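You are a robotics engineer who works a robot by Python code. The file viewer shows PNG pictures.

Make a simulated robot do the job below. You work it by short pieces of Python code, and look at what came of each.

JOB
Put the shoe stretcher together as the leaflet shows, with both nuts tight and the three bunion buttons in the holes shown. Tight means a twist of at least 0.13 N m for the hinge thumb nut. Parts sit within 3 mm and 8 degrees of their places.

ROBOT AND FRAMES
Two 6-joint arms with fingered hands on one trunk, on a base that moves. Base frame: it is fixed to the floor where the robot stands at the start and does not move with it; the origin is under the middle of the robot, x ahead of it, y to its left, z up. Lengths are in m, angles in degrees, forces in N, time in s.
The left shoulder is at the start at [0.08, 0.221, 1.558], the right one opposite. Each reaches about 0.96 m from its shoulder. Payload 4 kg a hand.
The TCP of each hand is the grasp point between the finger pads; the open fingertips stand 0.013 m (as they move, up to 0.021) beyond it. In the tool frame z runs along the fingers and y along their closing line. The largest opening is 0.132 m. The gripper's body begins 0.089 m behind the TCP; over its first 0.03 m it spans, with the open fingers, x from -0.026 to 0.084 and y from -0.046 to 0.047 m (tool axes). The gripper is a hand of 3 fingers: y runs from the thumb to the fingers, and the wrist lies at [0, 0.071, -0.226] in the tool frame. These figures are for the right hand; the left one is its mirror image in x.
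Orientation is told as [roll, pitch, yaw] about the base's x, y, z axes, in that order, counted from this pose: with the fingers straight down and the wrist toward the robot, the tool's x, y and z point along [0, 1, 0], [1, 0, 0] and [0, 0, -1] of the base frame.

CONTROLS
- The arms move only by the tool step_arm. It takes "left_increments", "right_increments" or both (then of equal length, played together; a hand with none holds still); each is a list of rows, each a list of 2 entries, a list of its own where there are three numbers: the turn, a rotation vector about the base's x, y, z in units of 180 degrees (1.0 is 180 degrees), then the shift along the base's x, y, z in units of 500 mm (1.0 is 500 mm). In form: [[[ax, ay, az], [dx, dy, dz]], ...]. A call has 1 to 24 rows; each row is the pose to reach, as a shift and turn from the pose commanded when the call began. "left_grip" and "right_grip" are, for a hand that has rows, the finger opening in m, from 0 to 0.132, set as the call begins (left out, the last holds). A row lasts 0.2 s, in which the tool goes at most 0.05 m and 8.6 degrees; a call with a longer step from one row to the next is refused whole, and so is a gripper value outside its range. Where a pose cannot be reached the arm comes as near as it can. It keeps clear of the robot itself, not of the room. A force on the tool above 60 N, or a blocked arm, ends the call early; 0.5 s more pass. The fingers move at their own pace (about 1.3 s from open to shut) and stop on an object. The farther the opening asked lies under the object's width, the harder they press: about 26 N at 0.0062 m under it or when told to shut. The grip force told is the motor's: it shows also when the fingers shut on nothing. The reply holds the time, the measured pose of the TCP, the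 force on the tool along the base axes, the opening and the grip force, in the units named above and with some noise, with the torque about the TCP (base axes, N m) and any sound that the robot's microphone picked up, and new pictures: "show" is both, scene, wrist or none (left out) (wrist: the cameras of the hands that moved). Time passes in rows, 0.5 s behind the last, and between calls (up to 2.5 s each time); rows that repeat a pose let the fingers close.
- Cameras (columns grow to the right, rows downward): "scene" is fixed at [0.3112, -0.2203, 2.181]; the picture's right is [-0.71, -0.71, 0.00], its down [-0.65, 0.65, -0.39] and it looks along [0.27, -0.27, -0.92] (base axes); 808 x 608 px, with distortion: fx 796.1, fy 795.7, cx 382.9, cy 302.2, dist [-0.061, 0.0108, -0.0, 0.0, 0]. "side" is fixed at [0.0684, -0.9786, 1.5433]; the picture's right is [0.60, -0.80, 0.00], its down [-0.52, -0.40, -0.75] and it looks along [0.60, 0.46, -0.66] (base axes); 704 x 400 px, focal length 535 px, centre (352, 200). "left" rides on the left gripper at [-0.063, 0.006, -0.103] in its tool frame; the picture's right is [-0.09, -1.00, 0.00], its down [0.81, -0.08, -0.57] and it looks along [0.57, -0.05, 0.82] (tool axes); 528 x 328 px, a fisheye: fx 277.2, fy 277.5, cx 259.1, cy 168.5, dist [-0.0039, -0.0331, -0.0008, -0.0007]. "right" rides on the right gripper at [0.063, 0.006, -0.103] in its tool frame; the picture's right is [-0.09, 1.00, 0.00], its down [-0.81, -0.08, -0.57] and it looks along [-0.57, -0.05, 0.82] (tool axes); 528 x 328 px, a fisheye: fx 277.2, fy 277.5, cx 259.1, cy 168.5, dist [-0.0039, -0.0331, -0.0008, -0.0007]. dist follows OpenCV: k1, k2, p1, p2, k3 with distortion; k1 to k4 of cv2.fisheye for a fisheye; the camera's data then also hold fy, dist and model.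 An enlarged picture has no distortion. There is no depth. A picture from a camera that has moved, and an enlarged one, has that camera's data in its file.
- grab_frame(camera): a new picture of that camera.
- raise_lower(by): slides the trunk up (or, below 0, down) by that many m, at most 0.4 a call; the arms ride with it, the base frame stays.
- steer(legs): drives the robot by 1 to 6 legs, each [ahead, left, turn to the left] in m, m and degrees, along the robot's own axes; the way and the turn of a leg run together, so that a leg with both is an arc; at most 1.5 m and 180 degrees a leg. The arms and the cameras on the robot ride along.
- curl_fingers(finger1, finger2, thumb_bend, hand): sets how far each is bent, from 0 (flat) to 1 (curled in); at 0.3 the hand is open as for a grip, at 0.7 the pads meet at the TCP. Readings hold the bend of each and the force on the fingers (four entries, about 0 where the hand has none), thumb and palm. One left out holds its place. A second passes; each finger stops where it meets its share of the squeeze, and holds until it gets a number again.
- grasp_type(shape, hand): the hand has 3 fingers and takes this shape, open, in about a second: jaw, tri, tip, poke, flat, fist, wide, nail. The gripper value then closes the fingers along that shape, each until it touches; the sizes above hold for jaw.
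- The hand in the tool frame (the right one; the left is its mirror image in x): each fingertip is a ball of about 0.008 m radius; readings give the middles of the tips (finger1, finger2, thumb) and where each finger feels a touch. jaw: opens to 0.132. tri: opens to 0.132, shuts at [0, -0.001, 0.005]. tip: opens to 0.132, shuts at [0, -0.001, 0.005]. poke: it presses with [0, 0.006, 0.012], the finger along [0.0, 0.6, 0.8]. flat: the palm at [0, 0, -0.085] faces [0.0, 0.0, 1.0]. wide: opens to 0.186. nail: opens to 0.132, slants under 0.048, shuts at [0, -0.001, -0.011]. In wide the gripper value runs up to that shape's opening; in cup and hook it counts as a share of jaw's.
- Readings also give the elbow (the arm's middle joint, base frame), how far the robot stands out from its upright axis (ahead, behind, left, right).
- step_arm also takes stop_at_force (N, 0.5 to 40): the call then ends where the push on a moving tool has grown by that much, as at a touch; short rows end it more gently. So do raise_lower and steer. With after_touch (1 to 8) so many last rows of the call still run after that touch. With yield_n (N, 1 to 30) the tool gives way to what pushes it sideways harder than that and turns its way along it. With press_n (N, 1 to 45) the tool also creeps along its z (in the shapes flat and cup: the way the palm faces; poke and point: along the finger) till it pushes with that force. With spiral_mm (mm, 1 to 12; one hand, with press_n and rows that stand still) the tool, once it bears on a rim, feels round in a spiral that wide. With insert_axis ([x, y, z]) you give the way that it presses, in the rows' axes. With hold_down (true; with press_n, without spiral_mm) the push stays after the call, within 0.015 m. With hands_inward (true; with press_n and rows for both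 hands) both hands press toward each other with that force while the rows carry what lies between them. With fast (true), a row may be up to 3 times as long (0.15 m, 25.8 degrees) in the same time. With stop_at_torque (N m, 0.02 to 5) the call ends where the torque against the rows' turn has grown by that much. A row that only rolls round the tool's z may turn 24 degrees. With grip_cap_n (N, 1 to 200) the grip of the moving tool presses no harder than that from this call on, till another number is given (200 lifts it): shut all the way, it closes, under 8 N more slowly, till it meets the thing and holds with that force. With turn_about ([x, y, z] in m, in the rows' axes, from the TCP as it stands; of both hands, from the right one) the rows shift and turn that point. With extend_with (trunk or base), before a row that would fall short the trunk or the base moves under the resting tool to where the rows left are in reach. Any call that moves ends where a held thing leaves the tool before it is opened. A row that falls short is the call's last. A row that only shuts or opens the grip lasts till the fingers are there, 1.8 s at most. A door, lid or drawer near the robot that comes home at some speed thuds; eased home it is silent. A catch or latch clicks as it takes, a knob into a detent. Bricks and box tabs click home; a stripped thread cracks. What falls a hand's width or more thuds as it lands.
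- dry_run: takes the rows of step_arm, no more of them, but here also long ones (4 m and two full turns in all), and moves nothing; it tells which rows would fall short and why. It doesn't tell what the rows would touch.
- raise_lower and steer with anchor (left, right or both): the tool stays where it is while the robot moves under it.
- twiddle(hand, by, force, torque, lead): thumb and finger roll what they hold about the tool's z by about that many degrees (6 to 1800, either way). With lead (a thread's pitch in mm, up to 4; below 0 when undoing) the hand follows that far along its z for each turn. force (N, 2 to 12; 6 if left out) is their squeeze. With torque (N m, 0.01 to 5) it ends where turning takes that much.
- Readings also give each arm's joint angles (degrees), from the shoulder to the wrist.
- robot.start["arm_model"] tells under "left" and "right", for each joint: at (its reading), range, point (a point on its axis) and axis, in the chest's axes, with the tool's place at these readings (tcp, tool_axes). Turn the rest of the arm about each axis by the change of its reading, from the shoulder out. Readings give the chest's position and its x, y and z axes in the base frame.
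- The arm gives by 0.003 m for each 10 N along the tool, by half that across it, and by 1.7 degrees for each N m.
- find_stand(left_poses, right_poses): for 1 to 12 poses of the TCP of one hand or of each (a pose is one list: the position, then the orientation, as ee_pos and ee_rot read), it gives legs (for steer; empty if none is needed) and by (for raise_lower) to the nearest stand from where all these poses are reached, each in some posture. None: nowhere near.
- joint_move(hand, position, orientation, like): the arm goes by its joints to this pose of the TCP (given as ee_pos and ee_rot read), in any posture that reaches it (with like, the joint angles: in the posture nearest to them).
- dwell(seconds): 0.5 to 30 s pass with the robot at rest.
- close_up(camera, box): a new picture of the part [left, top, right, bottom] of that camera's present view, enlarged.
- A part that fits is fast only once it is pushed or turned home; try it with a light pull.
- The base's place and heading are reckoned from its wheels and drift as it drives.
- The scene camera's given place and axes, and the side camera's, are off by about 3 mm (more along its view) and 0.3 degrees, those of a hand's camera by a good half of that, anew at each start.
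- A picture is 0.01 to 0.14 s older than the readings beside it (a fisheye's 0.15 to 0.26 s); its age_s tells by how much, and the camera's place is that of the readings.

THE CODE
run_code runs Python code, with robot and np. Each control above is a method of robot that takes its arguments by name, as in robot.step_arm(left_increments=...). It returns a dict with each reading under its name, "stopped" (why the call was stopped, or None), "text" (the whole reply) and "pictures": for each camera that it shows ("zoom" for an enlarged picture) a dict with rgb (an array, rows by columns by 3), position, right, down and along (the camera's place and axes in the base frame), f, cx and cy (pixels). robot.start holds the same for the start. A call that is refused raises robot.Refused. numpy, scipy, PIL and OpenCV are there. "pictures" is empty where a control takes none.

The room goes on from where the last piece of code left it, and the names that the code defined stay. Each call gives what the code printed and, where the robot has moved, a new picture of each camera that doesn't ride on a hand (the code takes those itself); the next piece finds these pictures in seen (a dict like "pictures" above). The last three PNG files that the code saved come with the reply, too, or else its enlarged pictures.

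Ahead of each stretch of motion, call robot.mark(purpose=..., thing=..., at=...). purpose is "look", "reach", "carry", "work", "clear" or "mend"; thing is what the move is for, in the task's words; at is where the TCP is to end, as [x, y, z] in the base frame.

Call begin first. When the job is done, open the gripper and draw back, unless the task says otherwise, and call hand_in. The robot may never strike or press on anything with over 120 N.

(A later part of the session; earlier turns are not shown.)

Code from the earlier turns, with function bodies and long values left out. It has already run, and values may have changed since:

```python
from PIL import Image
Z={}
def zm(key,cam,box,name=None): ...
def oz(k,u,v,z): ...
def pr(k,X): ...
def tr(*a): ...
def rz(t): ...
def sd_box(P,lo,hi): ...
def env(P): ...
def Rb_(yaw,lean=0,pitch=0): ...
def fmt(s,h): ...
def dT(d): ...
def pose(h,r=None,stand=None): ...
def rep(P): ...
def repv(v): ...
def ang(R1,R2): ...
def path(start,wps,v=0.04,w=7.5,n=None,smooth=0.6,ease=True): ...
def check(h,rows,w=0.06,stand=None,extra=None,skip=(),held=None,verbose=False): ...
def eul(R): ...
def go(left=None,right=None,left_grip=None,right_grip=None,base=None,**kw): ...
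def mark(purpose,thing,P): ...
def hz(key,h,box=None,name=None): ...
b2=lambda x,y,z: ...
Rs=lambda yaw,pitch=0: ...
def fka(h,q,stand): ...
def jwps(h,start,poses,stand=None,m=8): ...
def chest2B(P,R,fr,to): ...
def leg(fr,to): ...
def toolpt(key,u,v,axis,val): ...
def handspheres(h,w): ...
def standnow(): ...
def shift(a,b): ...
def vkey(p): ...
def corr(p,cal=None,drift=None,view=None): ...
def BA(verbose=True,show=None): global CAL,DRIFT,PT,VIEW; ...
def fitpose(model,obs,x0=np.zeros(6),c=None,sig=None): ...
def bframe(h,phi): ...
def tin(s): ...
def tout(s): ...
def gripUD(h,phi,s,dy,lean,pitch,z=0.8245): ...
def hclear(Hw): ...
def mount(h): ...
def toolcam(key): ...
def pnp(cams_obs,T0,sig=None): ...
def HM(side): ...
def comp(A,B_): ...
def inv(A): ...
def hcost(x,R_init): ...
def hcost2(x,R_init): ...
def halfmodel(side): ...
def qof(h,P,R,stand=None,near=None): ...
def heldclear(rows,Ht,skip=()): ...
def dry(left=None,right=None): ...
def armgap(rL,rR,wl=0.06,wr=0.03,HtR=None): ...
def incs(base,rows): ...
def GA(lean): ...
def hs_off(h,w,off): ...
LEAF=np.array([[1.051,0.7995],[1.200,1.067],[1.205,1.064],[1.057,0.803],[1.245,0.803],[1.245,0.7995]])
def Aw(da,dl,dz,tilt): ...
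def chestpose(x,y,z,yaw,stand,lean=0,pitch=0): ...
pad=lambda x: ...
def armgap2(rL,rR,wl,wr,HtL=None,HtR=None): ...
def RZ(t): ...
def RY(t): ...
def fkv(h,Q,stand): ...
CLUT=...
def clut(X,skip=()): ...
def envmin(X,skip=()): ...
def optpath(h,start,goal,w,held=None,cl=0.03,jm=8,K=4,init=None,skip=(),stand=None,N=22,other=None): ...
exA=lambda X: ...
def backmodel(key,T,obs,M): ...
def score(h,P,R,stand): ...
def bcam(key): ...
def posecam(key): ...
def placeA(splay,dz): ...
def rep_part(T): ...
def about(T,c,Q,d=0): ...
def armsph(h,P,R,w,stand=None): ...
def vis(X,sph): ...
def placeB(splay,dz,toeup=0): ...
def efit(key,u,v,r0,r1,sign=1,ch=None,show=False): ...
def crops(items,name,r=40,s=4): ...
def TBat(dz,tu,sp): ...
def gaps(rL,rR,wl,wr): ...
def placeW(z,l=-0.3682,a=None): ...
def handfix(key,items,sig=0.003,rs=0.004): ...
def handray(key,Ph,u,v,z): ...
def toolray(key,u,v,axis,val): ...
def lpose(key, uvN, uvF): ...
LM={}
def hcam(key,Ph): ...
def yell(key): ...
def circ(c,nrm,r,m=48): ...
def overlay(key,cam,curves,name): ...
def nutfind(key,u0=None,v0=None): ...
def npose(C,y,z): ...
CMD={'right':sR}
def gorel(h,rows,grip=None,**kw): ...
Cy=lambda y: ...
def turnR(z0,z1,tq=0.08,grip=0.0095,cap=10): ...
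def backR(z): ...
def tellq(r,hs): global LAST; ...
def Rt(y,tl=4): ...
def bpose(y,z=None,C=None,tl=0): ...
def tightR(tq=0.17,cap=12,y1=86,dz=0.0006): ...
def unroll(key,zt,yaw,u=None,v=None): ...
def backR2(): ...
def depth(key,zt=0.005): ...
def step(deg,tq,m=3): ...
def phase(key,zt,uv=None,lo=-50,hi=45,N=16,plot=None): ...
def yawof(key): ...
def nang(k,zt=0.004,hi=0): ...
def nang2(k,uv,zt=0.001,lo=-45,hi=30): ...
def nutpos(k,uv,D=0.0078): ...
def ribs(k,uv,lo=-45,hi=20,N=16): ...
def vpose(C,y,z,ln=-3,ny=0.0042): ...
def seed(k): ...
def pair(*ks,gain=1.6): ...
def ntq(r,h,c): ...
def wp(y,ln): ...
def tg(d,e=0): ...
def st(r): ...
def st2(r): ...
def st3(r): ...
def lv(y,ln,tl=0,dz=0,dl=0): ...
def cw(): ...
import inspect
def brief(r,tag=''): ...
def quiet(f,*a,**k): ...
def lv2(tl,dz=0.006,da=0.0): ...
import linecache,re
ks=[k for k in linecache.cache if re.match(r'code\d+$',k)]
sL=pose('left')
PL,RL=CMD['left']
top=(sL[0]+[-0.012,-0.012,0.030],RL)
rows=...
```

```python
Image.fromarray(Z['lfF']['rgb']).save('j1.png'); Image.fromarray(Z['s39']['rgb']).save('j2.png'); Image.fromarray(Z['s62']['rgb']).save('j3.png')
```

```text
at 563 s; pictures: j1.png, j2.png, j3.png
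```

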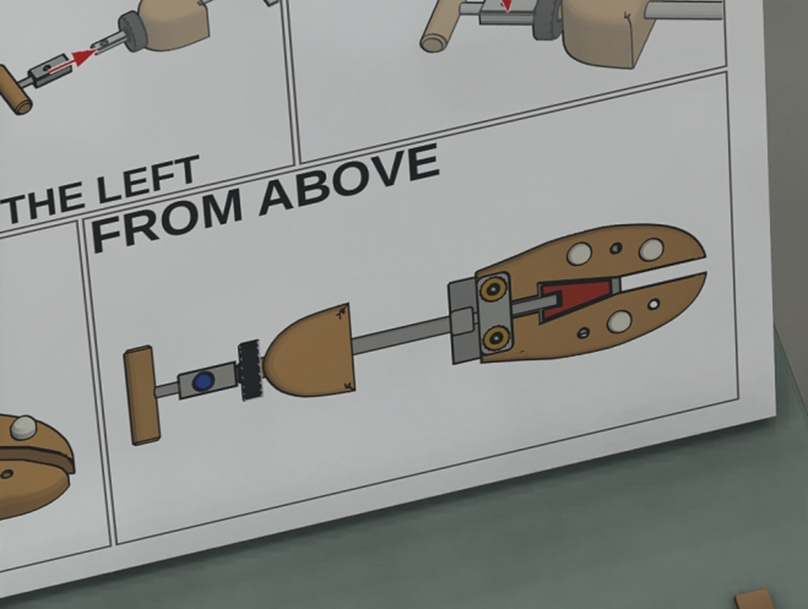

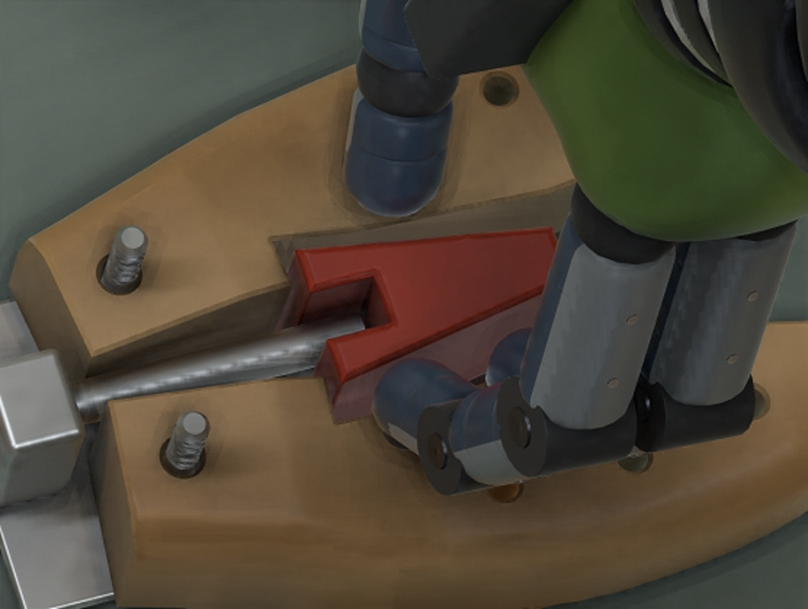

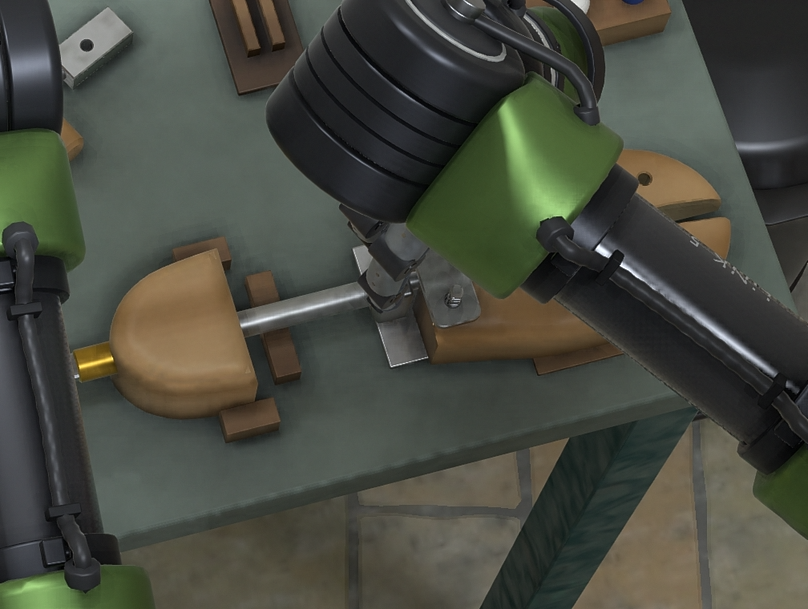

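```python
zm('K4','scene',[445,320,545,385],'j1.png'); zm('K5','side',[360,280,430,365],'j2.png'); zm('K6','scene',[345,325,465,405],'j3.png')
print(LM)
print(CLUT)
```

```text
{'pF': array([ 0.8284, -0.3078,  0.803 ]), 'pN': array([ 0.7696, -0.3076,  0.803 ]), 'hF': array([ 0.8165, -0.3361,  0.8382]), 'hN': array([ 0.7815, -0.336 ,  0.8382]), 'A1': array([ 0.8264, -0.3932,  0.8306]), 'A2': array([ 0.8239, -0.4172,  0.8306]), 'A3': array([ 0.8164, -0.44  ,  0.8306]), 'B1': array([ 0.7698, -0.393 ,  0.8306]), 'B2': array([ 0.7718, -0.417 ,  0.8306]), 'B3': array([ 0.7785, -0.4401,  0.8306]), 'pin': array([ 0.9085, -0.455 ,  0.8352]), 'b1': array([ 0.9087, -0.3652,  0.8288]), 'b2': array([ 0.9087, -0.3952,  0.8288]), 'b3': array([ 0.9087, -0.4253,  0.8287]), 'wbR': array([ 0.8117, -0.3673,  0.841 ]), 'wbL': array([ 0.783 , -0.3652,  0.841 ]), 'wsR': array([ 0.8033, -0.3674,  0.841 ]), 'wsL': array([ 0.7938, -0.3669,  0.841 ]), 'wdR': array([ 0.8034, -0.3801,  0.841 ]), 'wdL': array([ 0.7933, -0.3801,  0.841 ]), 'wtR': array([ 0.8026, -0.4131,  0.841 ]), 'wtL': array([ 0.7924, -0.4125,  0.841 ]), 'padF': array([ 0.8486, -0.36  ,  0.8035]), 'padN': array([ 0.7584, -0.3604,  0.8035])}
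{'tray': ([0.742, 0.003, 0.79], [0.868, 0.19, 0.825]), 'matL': ([0.738, 0.215, 0.79], [1.046, 0.6, 0.822]), 'matR': ([0.868, -0.053, 0.79], [1.035, 0.034, 0.82]), 'heel': ([0.765, -0.252, 0.79], [0.833, -0.185, 0.858]), 'rod': ([0.775, -0.38, 0.79], [0.823, -0.135, 0.833]), 'studs': ([0.769, -0.347, 0.79], [0.829, -0.325, 0.856]), 'rack': ([0.895, -0.469, 0.79], [0.924, -0.349, 0.837]), 'link': ([0.913, -0.304, 0.79], [0.984, -0.266, 0.815]), 'handle': ([0.9, -0.226, 0.79], [0.97, -0.145, 0.817]), 'ring': ([0.763, -0.062, 0.79], [0.801, -0.024, 0.813]), 'half': ([0.752, -0.476, 0.79], [0.846, -0.325, 0.842])}
at 563 s; pictures: j1.png, j2.png, j3.png
```

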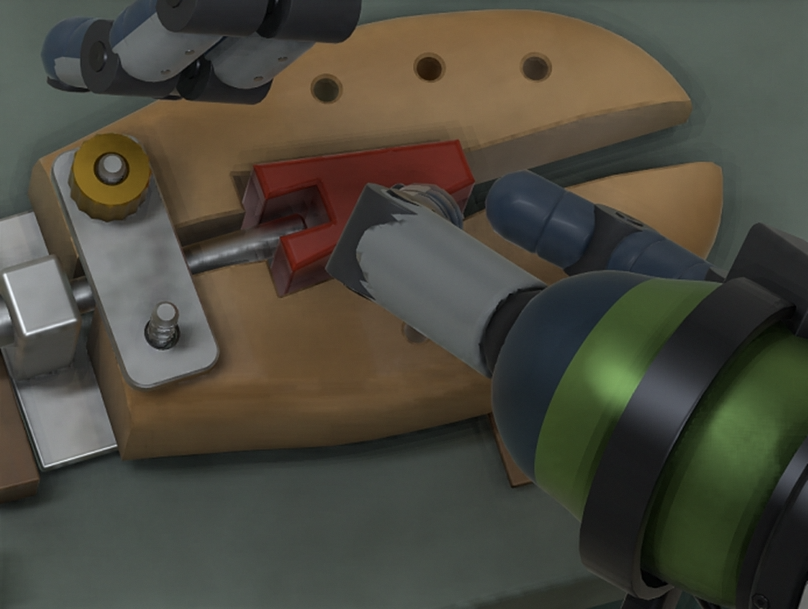

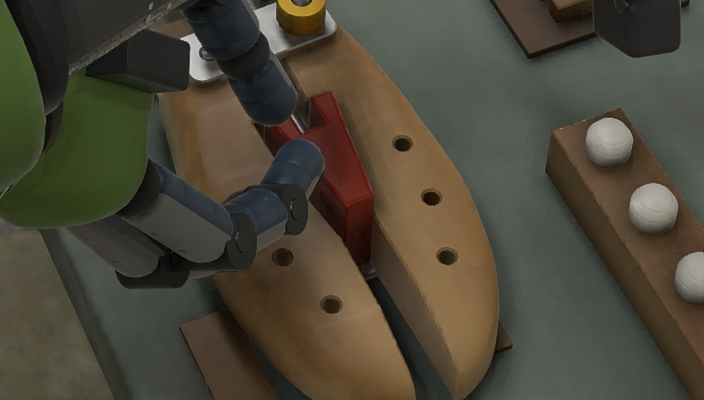

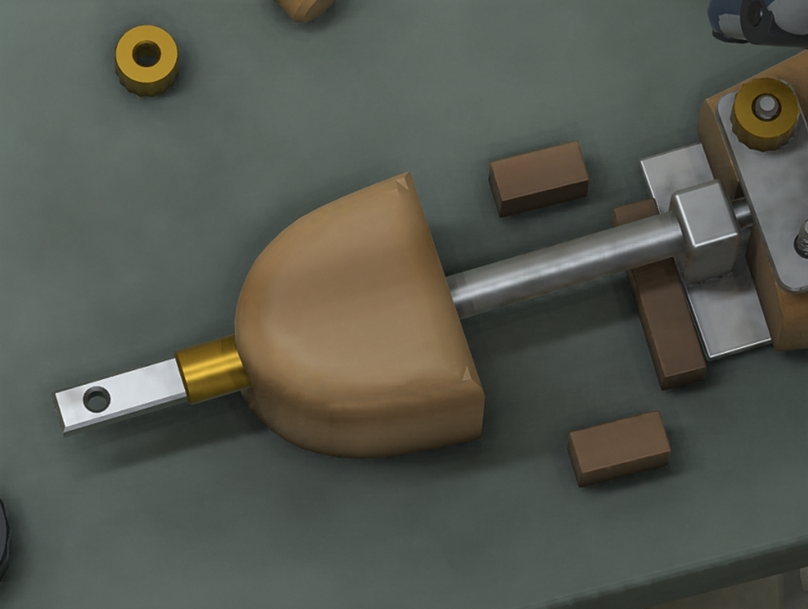

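```python
np.set_printoptions(precision=4,suppress=True)
print('wedge far back',tr('K4',256,166,'K5',331,91)); print('wedge far front',tr('K4',459,141,'K5',372,195))
print('wedge near back',oz('K4',280,238,0.841), 'near front',oz('K5',347,207,0.841))
print('holes A',tr('K4',326,88,'K5',402,143),tr('K4',429,68,'K5',431,197),tr('K4',536,68,'K5',447,256))
print('holes B',oz('K4',415,330,0.8306),oz('K5',282,257,0.8306),oz('K5',331,304,0.8306))
SF=oz('K4',112,166,0.8557); SN=oz('K4',166,312,0.8557); print('studs',SF,SN,np.linalg.norm(SF-SN))
print('pocket corner',oz('K4',231,173,0.835))
hole=oz('K6',96,398,0.8287); print('shank hole',hole,'end',oz('K6',56,393,0.8287),oz('K6',64,431,0.8287))
print('plate corners',oz('K6',641,160,0.803),oz('K6',709,358,0.803))
print('heel toe-face corners',oz('K6',408,173,0.839),oz('K6',484,397,0.839))
print('guides',oz('K6',489,163,0.813),oz('K6',578,142,0.813),oz('K6',497,186,0.813),oz('K6',587,168,0.813),'|',oz('K6',569,432,0.813),oz('K6',658,411,0.813),oz('K6',578,457,0.813),oz('K6',668,435,0.813))
print('cross',oz('K6',613,208,0.811),oz('K6',656,199,0.811),oz('K6',661,372,0.811),oz('K6',704,362,0.811))
M=(SF+SN)/2; ax=(hole-M)[:2]; print('mid',M,'axis angle',np.degrees(np.arctan2(ax[1],ax[0])),np.linalg.norm(ax))
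print('toe tips',oz('K4',692,108,0.81),oz('K4',722,166,0.81))
```

```text
wedge far back (array([ 0.8229, -0.3183,  0.8431]), [0.05, 0.05])
wedge far front (array([ 0.8167, -0.3638,  0.8439]), [0.05, 0.05])
wedge near back [ 0.8058 -0.3189  0.841 ] near front [ 0.8078 -0.3631  0.841 ]
holes A (array([ 0.8399, -0.3413,  0.8333]), [0.12, 0.12]) (array([ 0.8388, -0.3653,  0.8333]), [0.03, 0.03]) (array([ 0.8327, -0.3887,  0.8335]), [0.16, 0.16])
holes B [ 0.7807 -0.3437  0.8306] [ 0.7828 -0.3665  0.8306] [ 0.7901 -0.3892  0.8306]
studs [ 0.8268 -0.2848  0.8557] [ 0.791  -0.2864  0.8557] 0.03575194094009425
pocket corner [ 0.8253 -0.3141  0.835 ]
shank hole [ 0.8017 -0.0949  0.8287] end [ 0.8058 -0.085   0.8287] [ 0.7951 -0.0846  0.8287]
plate corners [ 0.8379 -0.257   0.803 ] [ 0.7787 -0.2588  0.803 ]
heel toe-face corners [ 0.8381 -0.19    0.839 ] [ 0.773  -0.1928  0.839 ]
guides [ 0.8442 -0.2151  0.813 ] [ 0.8439 -0.2402  0.813 ] [ 0.8373 -0.2154  0.813 ] [ 0.8361 -0.2405  0.813 ] | [ 0.7655 -0.2152  0.813 ] [ 0.7651 -0.2398  0.813 ] [ 0.7582 -0.2156  0.813 ] [ 0.758  -0.2405  0.813 ]
cross [ 0.8239 -0.2444  0.811 ] [ 0.8234 -0.2564  0.811 ] [ 0.7759 -0.2439  0.811 ] [ 0.7757 -0.2559  0.811 ]
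mid [ 0.8089 -0.2856  0.8557] axis angle 92.14755761990784 0.190840038900577
toe tips [ 0.822  -0.4265  0.81  ] [ 0.8067 -0.4285  0.81  ]
at 563 s; pictures: none, as the robot has not moved
```

```python
FP=[np.array([0.8089,-0.2856]),92.15]
def wk(u,v,z,fp=None):
    M_,an=fp or FP; an=np.radians(an); et=-np.array([np.cos(an),np.sin(an)]); ef=np.array([np.sin(an),-np.cos(an)]); return np.r_[M_+u*et+v*ef,z]
def uv(X,fp=None):
    M_,an=fp or FP; an=np.radians(an); et=-np.array([np.cos(an),np.sin(an)]); ef=np.array([np.sin(an),-np.cos(an)]); d=np.asarray(X)[...,:2]-M_; return np.stack([d@et,d@ef],-1)
WB={'w_heel':([-0.150,-0.0325,0.79],[-0.094,0.0325,0.856]),'w_rod':([-0.201,-0.007,0.79],[0.0,0.007,0.833]),'w_boss':([-0.028,-0.008,0.79],[-0.013,0.008,0.838]),'w_link':([-0.012,-0.030,0.79],[0.012,0.030,0.8425]),
    'w_half0':([-0.012,-0.040,0.79],[0.03,0.040,0.839]),'w_half1':([0.03,-0.046,0.79],[0.10,0.046,0.835]),'w_half2':([0.10,-0.036,0.79],[0.141,0.036,0.830]),'w_wedge':([0.031,-0.014,0.79],[0.079,0.014,0.8415]),'w_nutF':([-0.009,0.009,0.79],[0.009,0.027,0.856]),'w_studN':([-0.003,-0.021,0.79],[0.003,-0.015,0.856])}
def wextra(X,fp=None,skip=()):
    Y=np.c_[uv(X,fp),X[:,2]]; return {k:sd_box(Y,*b) for k,b in WB.items() if k not in skip}
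OLD=('heel','rod','studs','half')
sL=CMD['left']; sR=CMD['right']
Rg=rz(2.15)@Rb_(180,9); HG=wk(-0.0945-0.021,0,0.8345); up=HG-Rg[:,2]*0.05
rowsL=path(sL,[(np.array([0.742,-0.322,0.885]),sL[1]),(np.array([0.727,-0.262,0.892]),Rb_(236,-2,-38)),(np.array([0.755,-0.185,0.910]),Rb_(212,8,-20)),(up+[0,0,0.008],Rg),(HG,Rg)],v=0.035)
check('left',rowsL,0.088,extra=lambda X:wextra(X,skip=('w_heel',)),skip=OLD)
print([round(min(wextra(P+handspheres('left',0.088)[:,:3]@R.T)['w_heel']-handspheres('left',0.088)[:,3]),3) for P,R in rowsL])
Rw=rz(2.15)@Rb_(180,-3); f2=np.array([-0.012,0.010,0.005])
def wpose(u,z=0.8445): return wk(u,0,z)-Rw@f2,Rw
rowsR=path(sR,[(np.array([0.85,-0.345,0.905]),Rb_(180,-12,3)),(wpose(0.094)[0]+[0.004,0,0.03],Rw),wpose(0.092)],v=0.03)
check('right',rowsR,0.03,extra=wextra,skip=OLD)
for d in (4,6,8,10): print(d,len(rowsL),len(rowsR)+d,gaps(rowsL,[sR]*d+rowsR,0.088,0.03))
```

```text
left 15 rows; margin 5, min elbow 62, max dq 16, clearance (0.0198, 'w_half1', 16, 0) end q [ -29.    2.   79.    0.  -40. -167.]
[np.float64(0.106), np.float64(0.085), np.float64(0.064), np.float64(0.051), np.float64(0.047), np.float64(0.05), np.float64(0.051), np.float64(0.049), np.float64(0.044), np.float64(0.038), np.float64(0.032), np.float64(0.026), np.float64(0.013), np.float64(0.011), np.float64(0.011)]
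right 7 rows; margin 16, min elbow 96, max dq 6, clearance (0.0015, 'w_half1', 22, 6) end q [   0.  -17.  100.  -14.  -45. -154.]
4 15 11 [0.024 0.033 0.051 0.075 0.099 0.108 0.123 0.142 0.145 0.147 0.148 0.147 0.142 0.137 0.135]
6 15 13 [0.024 0.033 0.051 0.075 0.097 0.105 0.113 0.124 0.137 0.137 0.142 0.145 0.142 0.137 0.135]
8 15 15 [0.024 0.033 0.051 0.075 0.097 0.105 0.113 0.115 0.12  0.132 0.13  0.134 0.139 0.137 0.135]
10 15 17 [0.024 0.033 0.051 0.075 0.097 0.105 0.113 0.115 0.111 0.107 0.115 0.124 0.126 0.134 0.138 0.137 0.135]
at 563 s; pictures: none, as the robot has not moved
```

```python
Rg=rz(2.15)@Rb_(183,9); up=HG-Rg[:,2]*0.05
rowsL=path(sL,[(np.array([0.742,-0.322,0.885]),sL[1]),(np.array([0.727,-0.262,0.892]),Rb_(236,-2,-38)),(np.array([0.755,-0.185,0.910]),Rb_(212,8,-20)),(up+[0,0,0.008],Rg),(HG,Rg)],v=0.035)
rowsR=[sR]*5+path(sR,[(np.array([0.85,-0.345,0.905]),Rb_(180,-12,3)),(wpose(0.095)[0]+[0.004,0,0.032],Rw),wpose(0.094,0.851)],v=0.025)
rowsR=rowsR+[rowsR[-1]]*(len(rowsL)-len(rowsR))
print(len(rowsL),len(rowsR),gaps(rowsL,rowsR,0.088,0.03))
if dry(left=rowsL,right=rowsR):
    mark('mend','frame and wedge, pushed out of place',HG)
    r=go(left=rowsL,right=rowsR,left_grip=0.088,right_grip=0.004,base=dict(CMD)); CMD['left']=rowsL[-1]; CMD['right']=rowsR[-1]
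    hz('L1','right',[170,60,360,230],'j1.png'); zm('L2','side',[350,260,440,370],'j2.png'); zm('L3','scene',[365,315,545,410],'j3.png')
```

```text
15 15 [0.024 0.033 0.05  0.073 0.095 0.107 0.114 0.128 0.138 0.139 0.144 0.146 0.142 0.139 0.138]
every row is in reach
left t=567.5 [ 0.8048 -0.1699  0.8311] yaw -174.9 lean 9.1 pitch -0.5 F [-0.4 -0.3  0.2] M [-0.02  0.01  0.01] w 0.089 g 0.0 ff [0.1, 0.0, 0.1, 0.2, 0.0, 0.1] q [-29.7, 1.8, 0.0, 78.9, -3.1, -40.3, -161.2]
right t=567.5 [ 0.8284 -0.3899  0.8608] yaw -178.5 lean -3.2 pitch -1.8 F [-0.3 -0.4 -0.5] M [-0.02  0.01  0.02] w 0.0042 g 0.1 ff [0.1, 0.1, 0.0, 0.1, 0.0, 0.1] q [-0.2, -18.7, 0.0, 103.1, -15.2, -44.5, -152.5]
  > left joints allow a turn about the tool's z of: [0.0, -340.0]
  > right joints allow a turn about the tool's z of: [120.0, -10.0]
  > stops so far: 1, the hardest at 66 N
at 568 s; pictures: scene, side, j1.png, j2.png, j3.png
```

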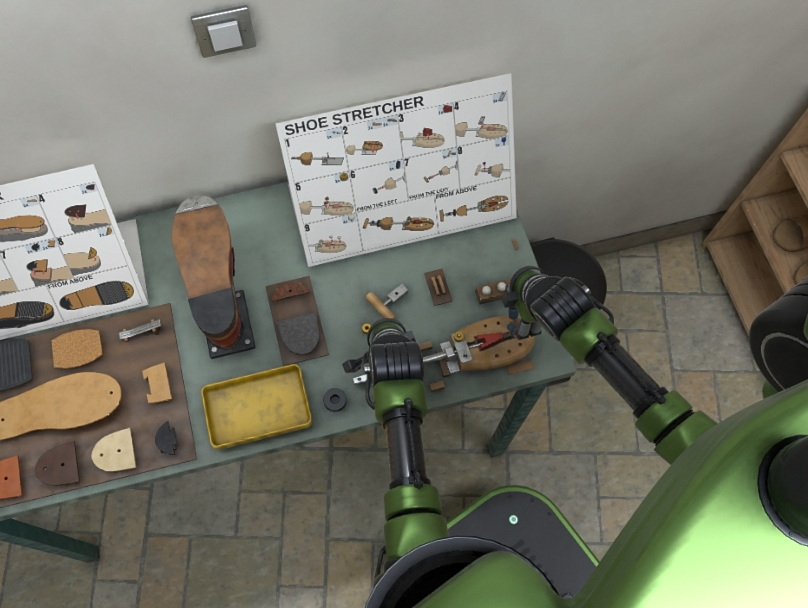

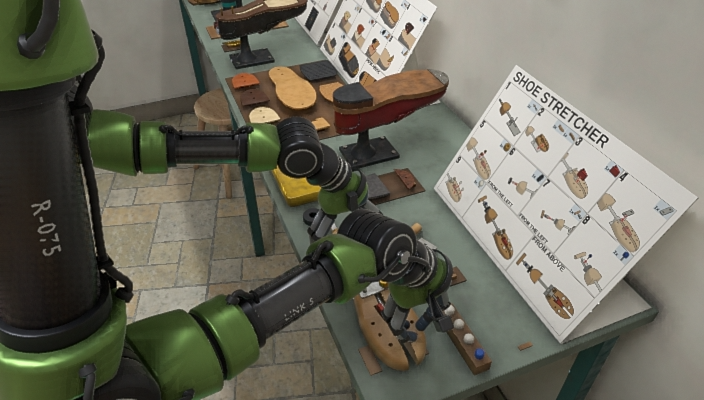

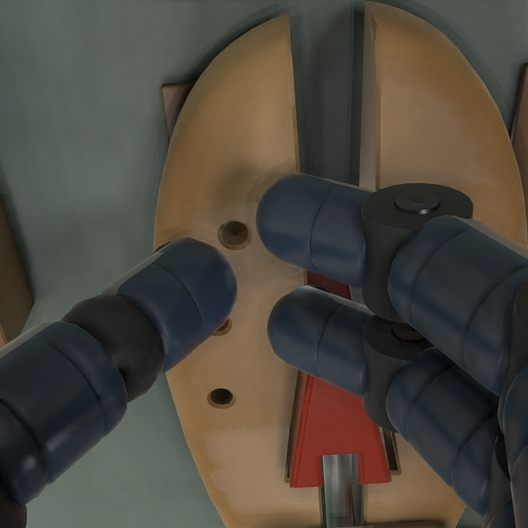

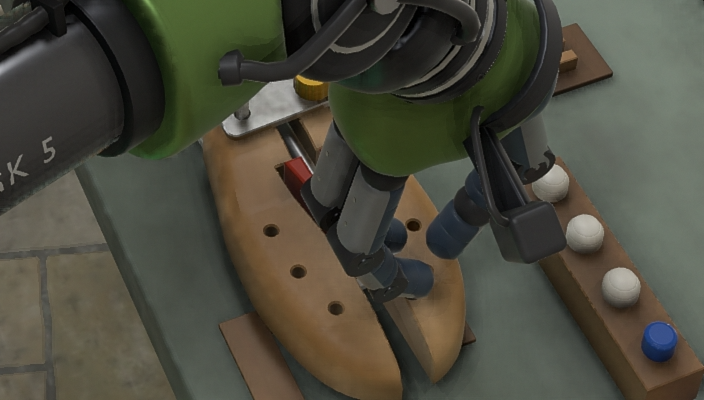

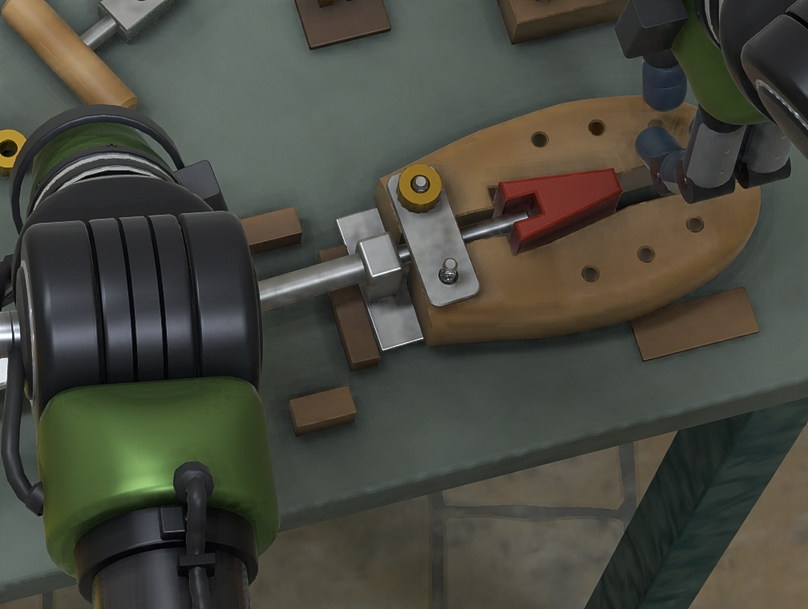

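```python
print(CMD['left'][0],CMD['right'][0])
for a_,b_ in (((590,274),(270,231)),((646,254),(297,271)),((694,225),(335,308))): 
    X,e=tr('L3',*a_,'L2',*b_); print('B',X,e,uv(X))
print('pad',[oz('L3',*p,0.8035) for p in ((632,322),(645,359),(759,328),(745,288))])
for p in ((233,234),(221,397)): print('A hole from hand',oz('L1',*p,0.8306),uv(oz('L1',*p,0.8306)))
print('wedge back',uv(oz('L1',290,487,0.841)),uv(oz('L1',390,481,0.841)))
print('tri',tr('L1',221,397,'L3',540,139))
```

```text
[ 0.8046 -0.1702  0.8345] [ 0.8229 -0.3914  0.8554]
B [ 0.7798 -0.3437  0.8322] [0.21, 0.21] [ 0.057  -0.0313]
B [ 0.7819 -0.3678  0.8332] [0.21, 0.21] [ 0.0811 -0.0301]
B [ 0.7891 -0.3905  0.8327] [0.02, 0.02] [ 0.104  -0.0237]
pad [array([ 0.7645, -0.3605,  0.8035]), array([ 0.7482, -0.3607,  0.8035]), array([ 0.749 , -0.4096,  0.8035]), array([ 0.7667, -0.4097,  0.8035])]
A hole from hand [ 0.8328 -0.3848  0.8306] [0.1    0.0202]
A hole from hand [ 0.8397 -0.337   0.8306] [0.0525 0.0289]
wedge back [0.0283 0.0129] [ 0.029  -0.0132]
tri (array([ 0.8393, -0.3412,  0.8351]), [0.18, 0.18])
at 568 s; pictures: none, as the robot has not moved
```

```python
CMD['left']=pose('left'); CMD['right']=pose('right')
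sL=CMD['left']; sR=CMD['right']
gl=(HG+[0,0,0.0005],Rg)
rowsL=[(sL[0]*0.4+gl[0]*0.6,Rg),gl,gl,gl]
rowsR=path(sR,[wpose(0.0925,0.8455)],n=4)
mark('mend','red wedge',wpose(0.078,0.8455)[0])
r=go(left=rowsL,right=rowsR,left_grip=0.055,base=dict(CMD),grip_cap_n=20); CMD['left']=rowsL[-1]; CMD['right']=rowsR[-1]
print(r.get('left_touch'),r.get('right_touch'))
rows=[wpose(u,0.8455) for u in np.arange(0.0905,0.0745,-0.0016)]
r=gorel('right',rows,stop_at_force=2.0); print(r.get('right_touch'), uv(pose('right')[0]+pose('right')[1]@f2))
hz('L1','right',[170,60,360,230],'j1.png'); zm('L3','scene',[445,320,545,385],'j3.png')
```

```text
left t=568.9 [ 0.8044 -0.1705  0.8357] yaw -175.1 lean 8.9 pitch 0.1 F [0.1 0.4 0.4] M [-0.02 -0.03 -0.06] w 0.056 g 8.8 ff [5.5, 8.1, 0.1, 0.1, 13.4, 0.1] q [-29.7, 1.8, 0.0, 79.8, -3.1, -41.7, -161.3]
right t=568.9 [ 0.8214 -0.3891  0.8488] yaw -177.9 lean -2.9 pitch -0.0 F [ 0.1 -0.2 -0.5] M [ 0.01 -0.02 -0.02] w 0.0042 g 0.0 ff [0.1, 0.1, 0.0, 0.0, 0.0, 0.0] q [-0.1, -18.2, 0.0, 101.3, -14.0, -44.7, -153.5]
  > left joints allow a turn about the tool's z of: [0.0, -340.0]
  > right joints allow a turn about the tool's z of: [120.0, -10.0]
  > stops so far: 1, the hardest at 66 N
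[[-0.01, 0.0299, 0.0045], [0.0135, 0.0339, 0.0049], [0.0003, -0.0282, 0.0039]] None
right t=571.4 [ 0.8218 -0.378   0.8506] yaw -177.8 lean -2.8 pitch -0.0 F [-0.4 -1.5  0.3] M [-0.01 -0.02  0.04] w 0.0041 g 0.0 ff [0.0, 1.9, 0.0, 0.1, 0.0, 0.0] q [-2.7, -17.6, 0.0, 101.0, -16.1, -45.6, -150.2]
STOPPED: stopped in row 10 (right hand): the force on the tool changed by as much as was asked; the commanded pose now lies on the row's line, as far along as the tool got
  > right joints allow a turn about the tool's z of: [120.0, -10.0]
  > stops so far: 1, the hardest at 66 N
  > stopped in row 10 (right hand): the force on the tool changed by as much as was asked; the commanded pose now lies on the row's line, as far along as the tool got
[None, [-0.0179, 0.0092, 0.0066], None] [ 0.0806 -0.0006]
at 571 s; pictures: scene, side, j1.png, j3.png
```

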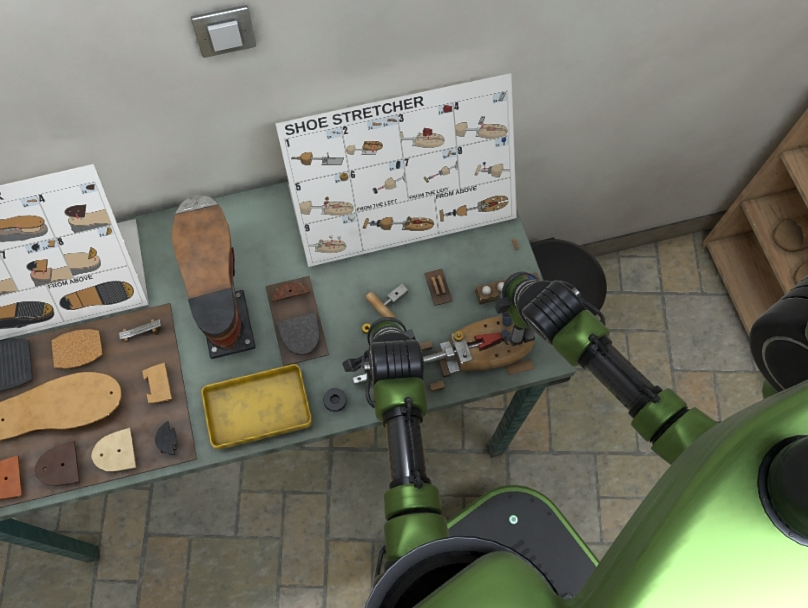

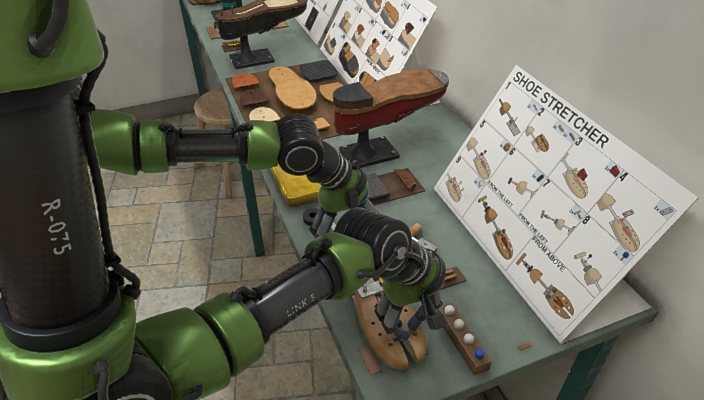

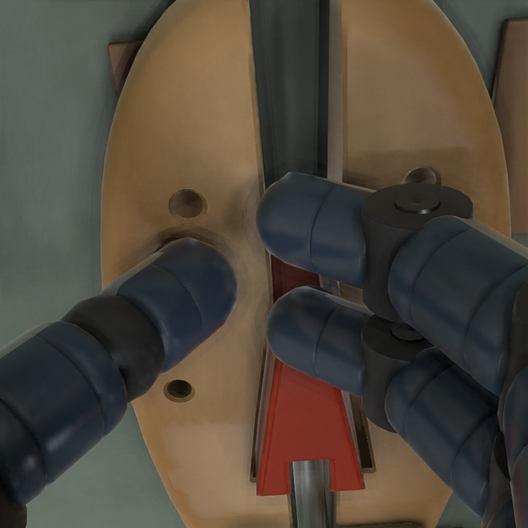

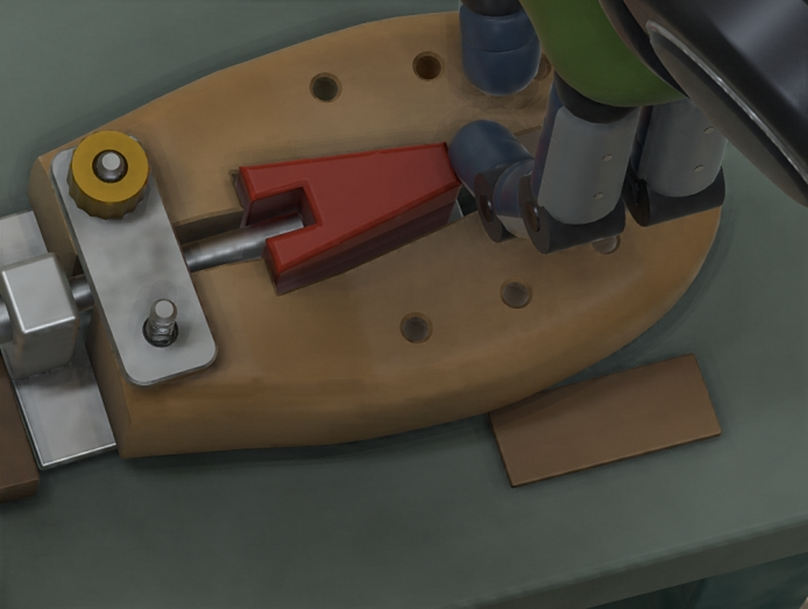

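```python
sR=CMD['right']; Rh=rz(2.15)@Rb_(180,-2); GH=wk(0.052,-0.001,0.827)
r0=[(sR[0]+[0,-0.004,0.003],sR[1]),(sR[0]+[0,-0.005,0.012],sR[1])]
rows=path(r0[-1],[(wk(0.075,0.002,0.872),Rh),(GH+[0,0,0.035],Rh),(GH,Rh)],n=9)
check('right',rows[4:],0.116,extra=wextra,skip=OLD,verbose=False); print(gaps([pose('left')],rows,0.06,0.116))
S=handspheres('right',0.116); X=GH+S[:,:3]@Rh.T; E=env(X); print({k:round(float((v-S[:,3]).min()),4) for k,v in E.items() if (v-S[:,3]).min()<0.03})
print([P.round(3) for P,R in rows])
```

```text
right 5 rows; margin 31, min elbow 94, max dq 2, clearance (0.0087, 'w_half1', 27, 4) end q [ -12.  -14.   94.  -25.  -46. -137.]
[0.124 0.114 0.104 0.095 0.088 0.083 0.081 0.08  0.081]
{'table': 0.0141}
[array([ 0.82 , -0.378,  0.864]), array([ 0.817, -0.368,  0.866]), array([ 0.814, -0.359,  0.866]), array([ 0.812, -0.35 ,  0.863]), array([ 0.811, -0.344,  0.858]), array([ 0.81 , -0.34 ,  0.849]), array([ 0.81 , -0.338,  0.839]), array([ 0.81 , -0.338,  0.831]), array([ 0.81 , -0.338,  0.827])]
at 571 s; pictures: none, as the robot has not moved
```

```python
mark('mend','toe halves',GH)
r=gorel('right',r0)
r=gorel('right',rows,0.116,stop_at_force=None)
print(r.get('right_touch'))
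if not r['stopped'] and max(r['right_finger forces'])<1:
    r=gorel('right',[rows[-1]],0.070,grip_cap_n=10); print(r.get('right_touch'),r['right_fingertips'])
zm('L2','side',[350,260,440,380],'j2.png'); zm('L3','scene',[445,315,555,390],'j3.png'); hz('L1','right',None,'j1.png')
```

```text
right t=572.3 [ 0.8192 -0.3828  0.8624] yaw -178.0 lean -2.9 pitch -0.0 F [-0.3 -0.2 -0.9] M [ 0.01 -0.01  0.02] w 0.0041 g 0.0 ff [0.0, 0.0, 0.0, 0.0, 0.0, 0.0] q [-1.6, -18.4, 0.0, 103.6, -14.8, -47.1, -152.2]
  > right joints allow a turn about the tool's z of: [110.0, -10.0]
  > stops so far: 1, the hardest at 66 N
right t=574.5 [ 0.8108 -0.3372  0.8264] yaw -177.8 lean -2.0 pitch 0.3 F [0.2 0.  0.1] M [-0.02  0.01  0.02] w 0.1161 g 0.0 ff [0.0, 0.0, 0.1, 0.0, 0.0, 0.0] q [-12.2, -14.9, 0.0, 94.9, -25.0, -46.5, -136.5]
  > right joints allow a turn about the tool's z of: [120.0, -20.0]
  > stops so far: 1, the hardest at 66 N
None
right t=579.6 [ 0.8107 -0.3373  0.8263] yaw -177.8 lean -2.0 pitch 0.3 F [0.8 0.7 0.3] M [ 0.02 -0.03  0.02] w 0.0817 g 10.3 ff [4.2, 4.4, 0.0, 0.0, 8.9, 0.1] q [-12.2, -14.9, 0.0, 94.9, -25.1, -46.5, -136.4]
  > right joints allow a turn about the tool's z of: [120.0, -20.0]
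  > stops so far: 1, the hardest at 66 N
[[0.0109, 0.0442, 0.0064], [-0.0121, 0.0415, 0.0048], [-0.0005, -0.0433, 0.0054]] [[0.0119, 0.05, 0.006], [-0.0115, 0.0487, 0.0048], [-0.0003, -0.0484, 0.0044]]
at 581 s; pictures: scene, side, j2.png, j3.png, j1.png
```

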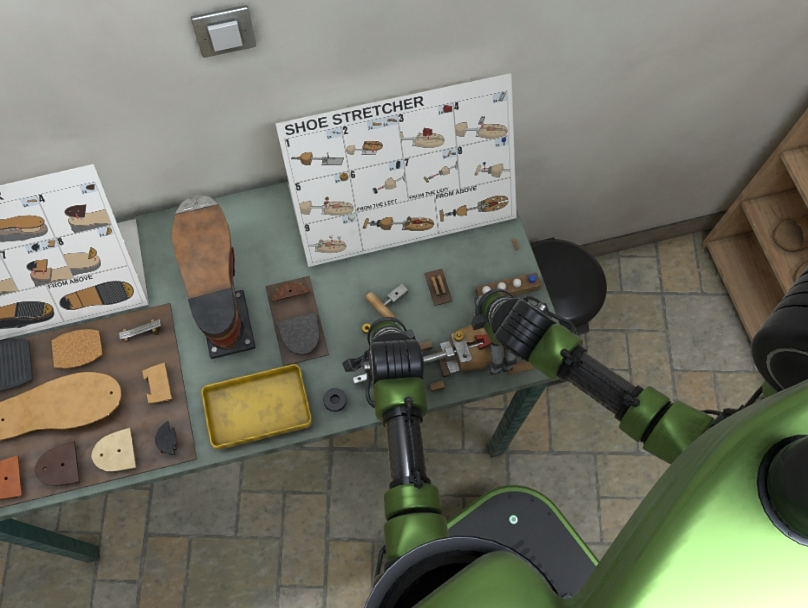

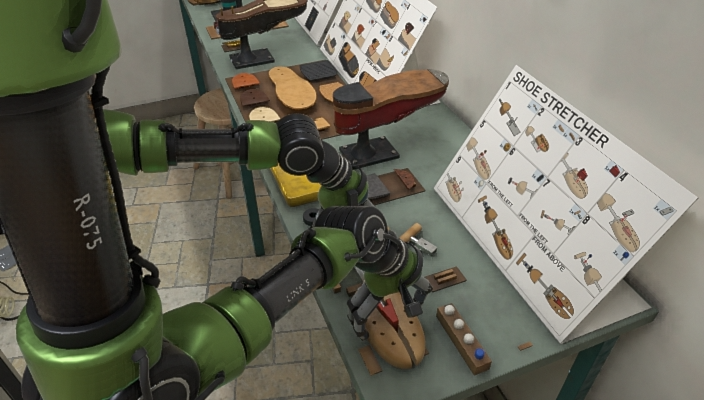

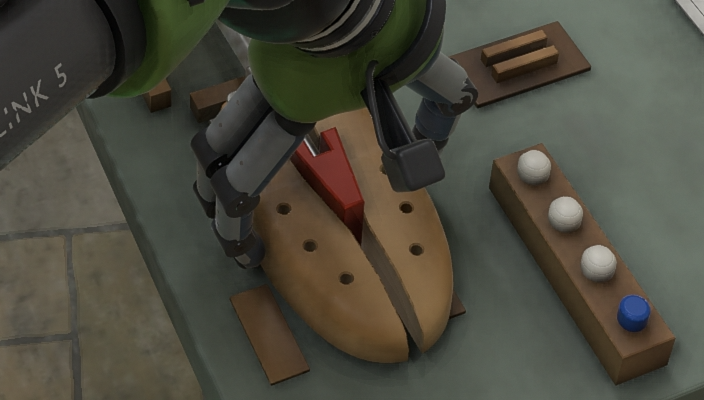

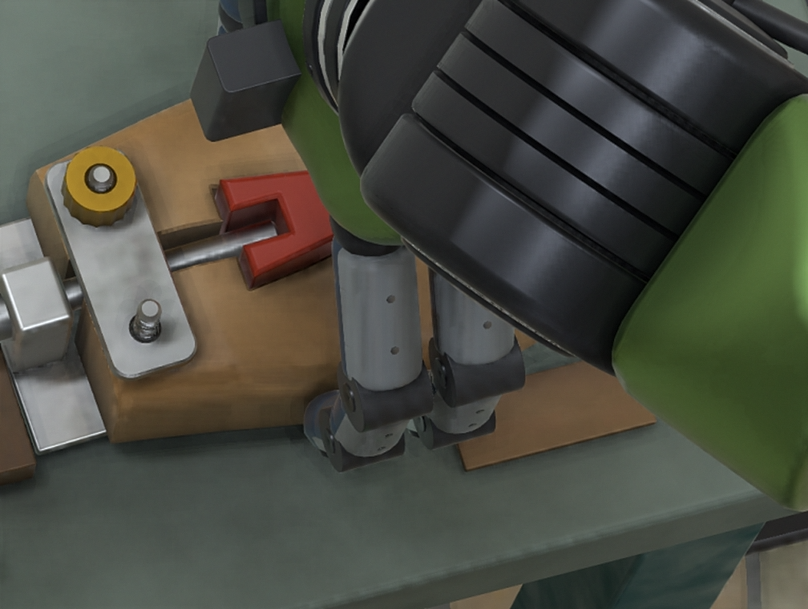

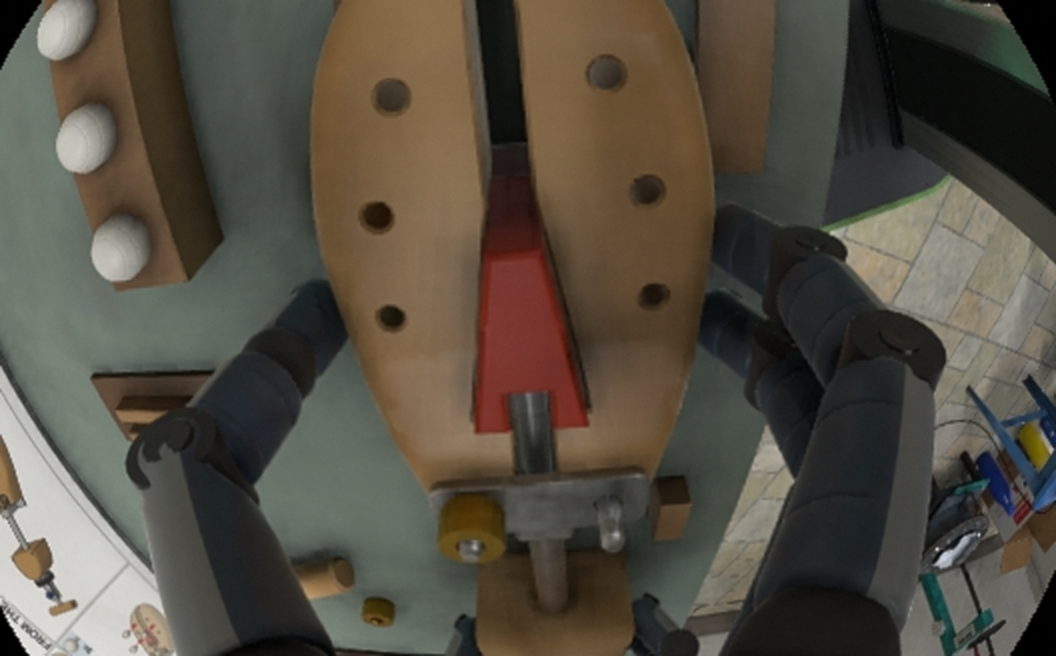

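```python
SF=oz('L3',100,177,0.8557); SN=oz('L3',149,307,0.8557); print(SF,SN)
FP=[(SF+SN)[:2]/2,92.15]; print(FP)
def moveF(T,fp0,fp1,dz=0):
    Q=rz(fp1[1]-fp0[1]); return (np.r_[fp1[0],0]+Q@(T[0]-np.r_[fp0[0],0])+[0,0,dz],Q@T[1])
FH=[np.array([0.7989,-0.3359]),90.0]; F1=[np.array([0.7989,-0.297]),90.0]
gL,gR=CMD['left'],CMD['right']; FP0=list(FP)
fs=[0.12,0.32,0.55,0.78,0.93,1.0]
fps=[[FP0[0]+(F1[0]-FP0[0])*f,FP0[1]+(F1[1]-FP0[1])*f] for f in fs]
rowsL=[moveF(gL,FP0,fp) for fp in fps]; rowsR=[moveF(gR,FP0,fp,0.0015*min(1,f*3)) for fp,f in zip(fps,fs)]
endL=moveF(gL,FP0,FH); endR=moveF(gR,FP0,FH)
check('left',rowsL+[endL],0.06,skip=OLD); check('right',rowsR+[endR],0.09,skip=OLD)
mark('mend','frame, back into its nest',endL[0])
r=go(left=rowsL,right=rowsR,base=dict(CMD),stop_at_force=8)
if not r['stopped']: CMD['left']=rowsL[-1]; CMD['right']=rowsR[-1]
zm('L3','scene',[400,315,510,400],'j3.png'); hz('L1','right',[200,200,340,328],'j1.png'); hz('L4','left',None,'j2.png')
```

```text
[ 0.8273 -0.2845  0.8557] [ 0.7922 -0.2863  0.8557]
[array([ 0.8098, -0.2854]), 92.15]
left 7 rows; margin 10, min elbow 78, max dq 8, clearance (0.021, 'table', 22, 0) end q [ -37.    3.   78.   -8.  -41. -154.]
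right 7 rows; margin 28, min elbow 95, max dq 10, clearance (0.0141, 'table', 16, 6) end q [  -4.  -19.   98.  -21.  -43. -144.]
left t=582.7 [ 0.7987 -0.1822  0.836 ] yaw -177.3 lean 8.7 pitch 0.7 F [-1.3  2.2  0.8] M [ 0.    0.01 -0.11] w 0.0562 g 6.0 ff [1.7, 4.9, 0.0, 0.1, 5.5, 0.0] q [-31.3, 1.3, 0.0, 80.5, -2.6, -42.0, -162.3]
right t=582.7 [ 0.7969 -0.3474  0.8271] yaw -179.9 lean -2.0 pitch 0.3 F [ 2.7 -0.6 -4.9] M [-0.02  0.02 -0.13] w 0.0792 g 10.1 ff [3.9, 3.9, 0.1, 0.0, 10.0, 0.0] q [-12.1, -17.4, 0.0, 97.0, -26.2, -47.0, -134.1]
  > left joints allow a turn about the tool's z of: [0.0, -340.0]
  > right joints allow a turn about the tool's z of: [120.0, -20.0]
  > stops so far: 1, the hardest at 66 N
at 584 s; pictures: scene, side, j3.png, j1.png, j2.png
```

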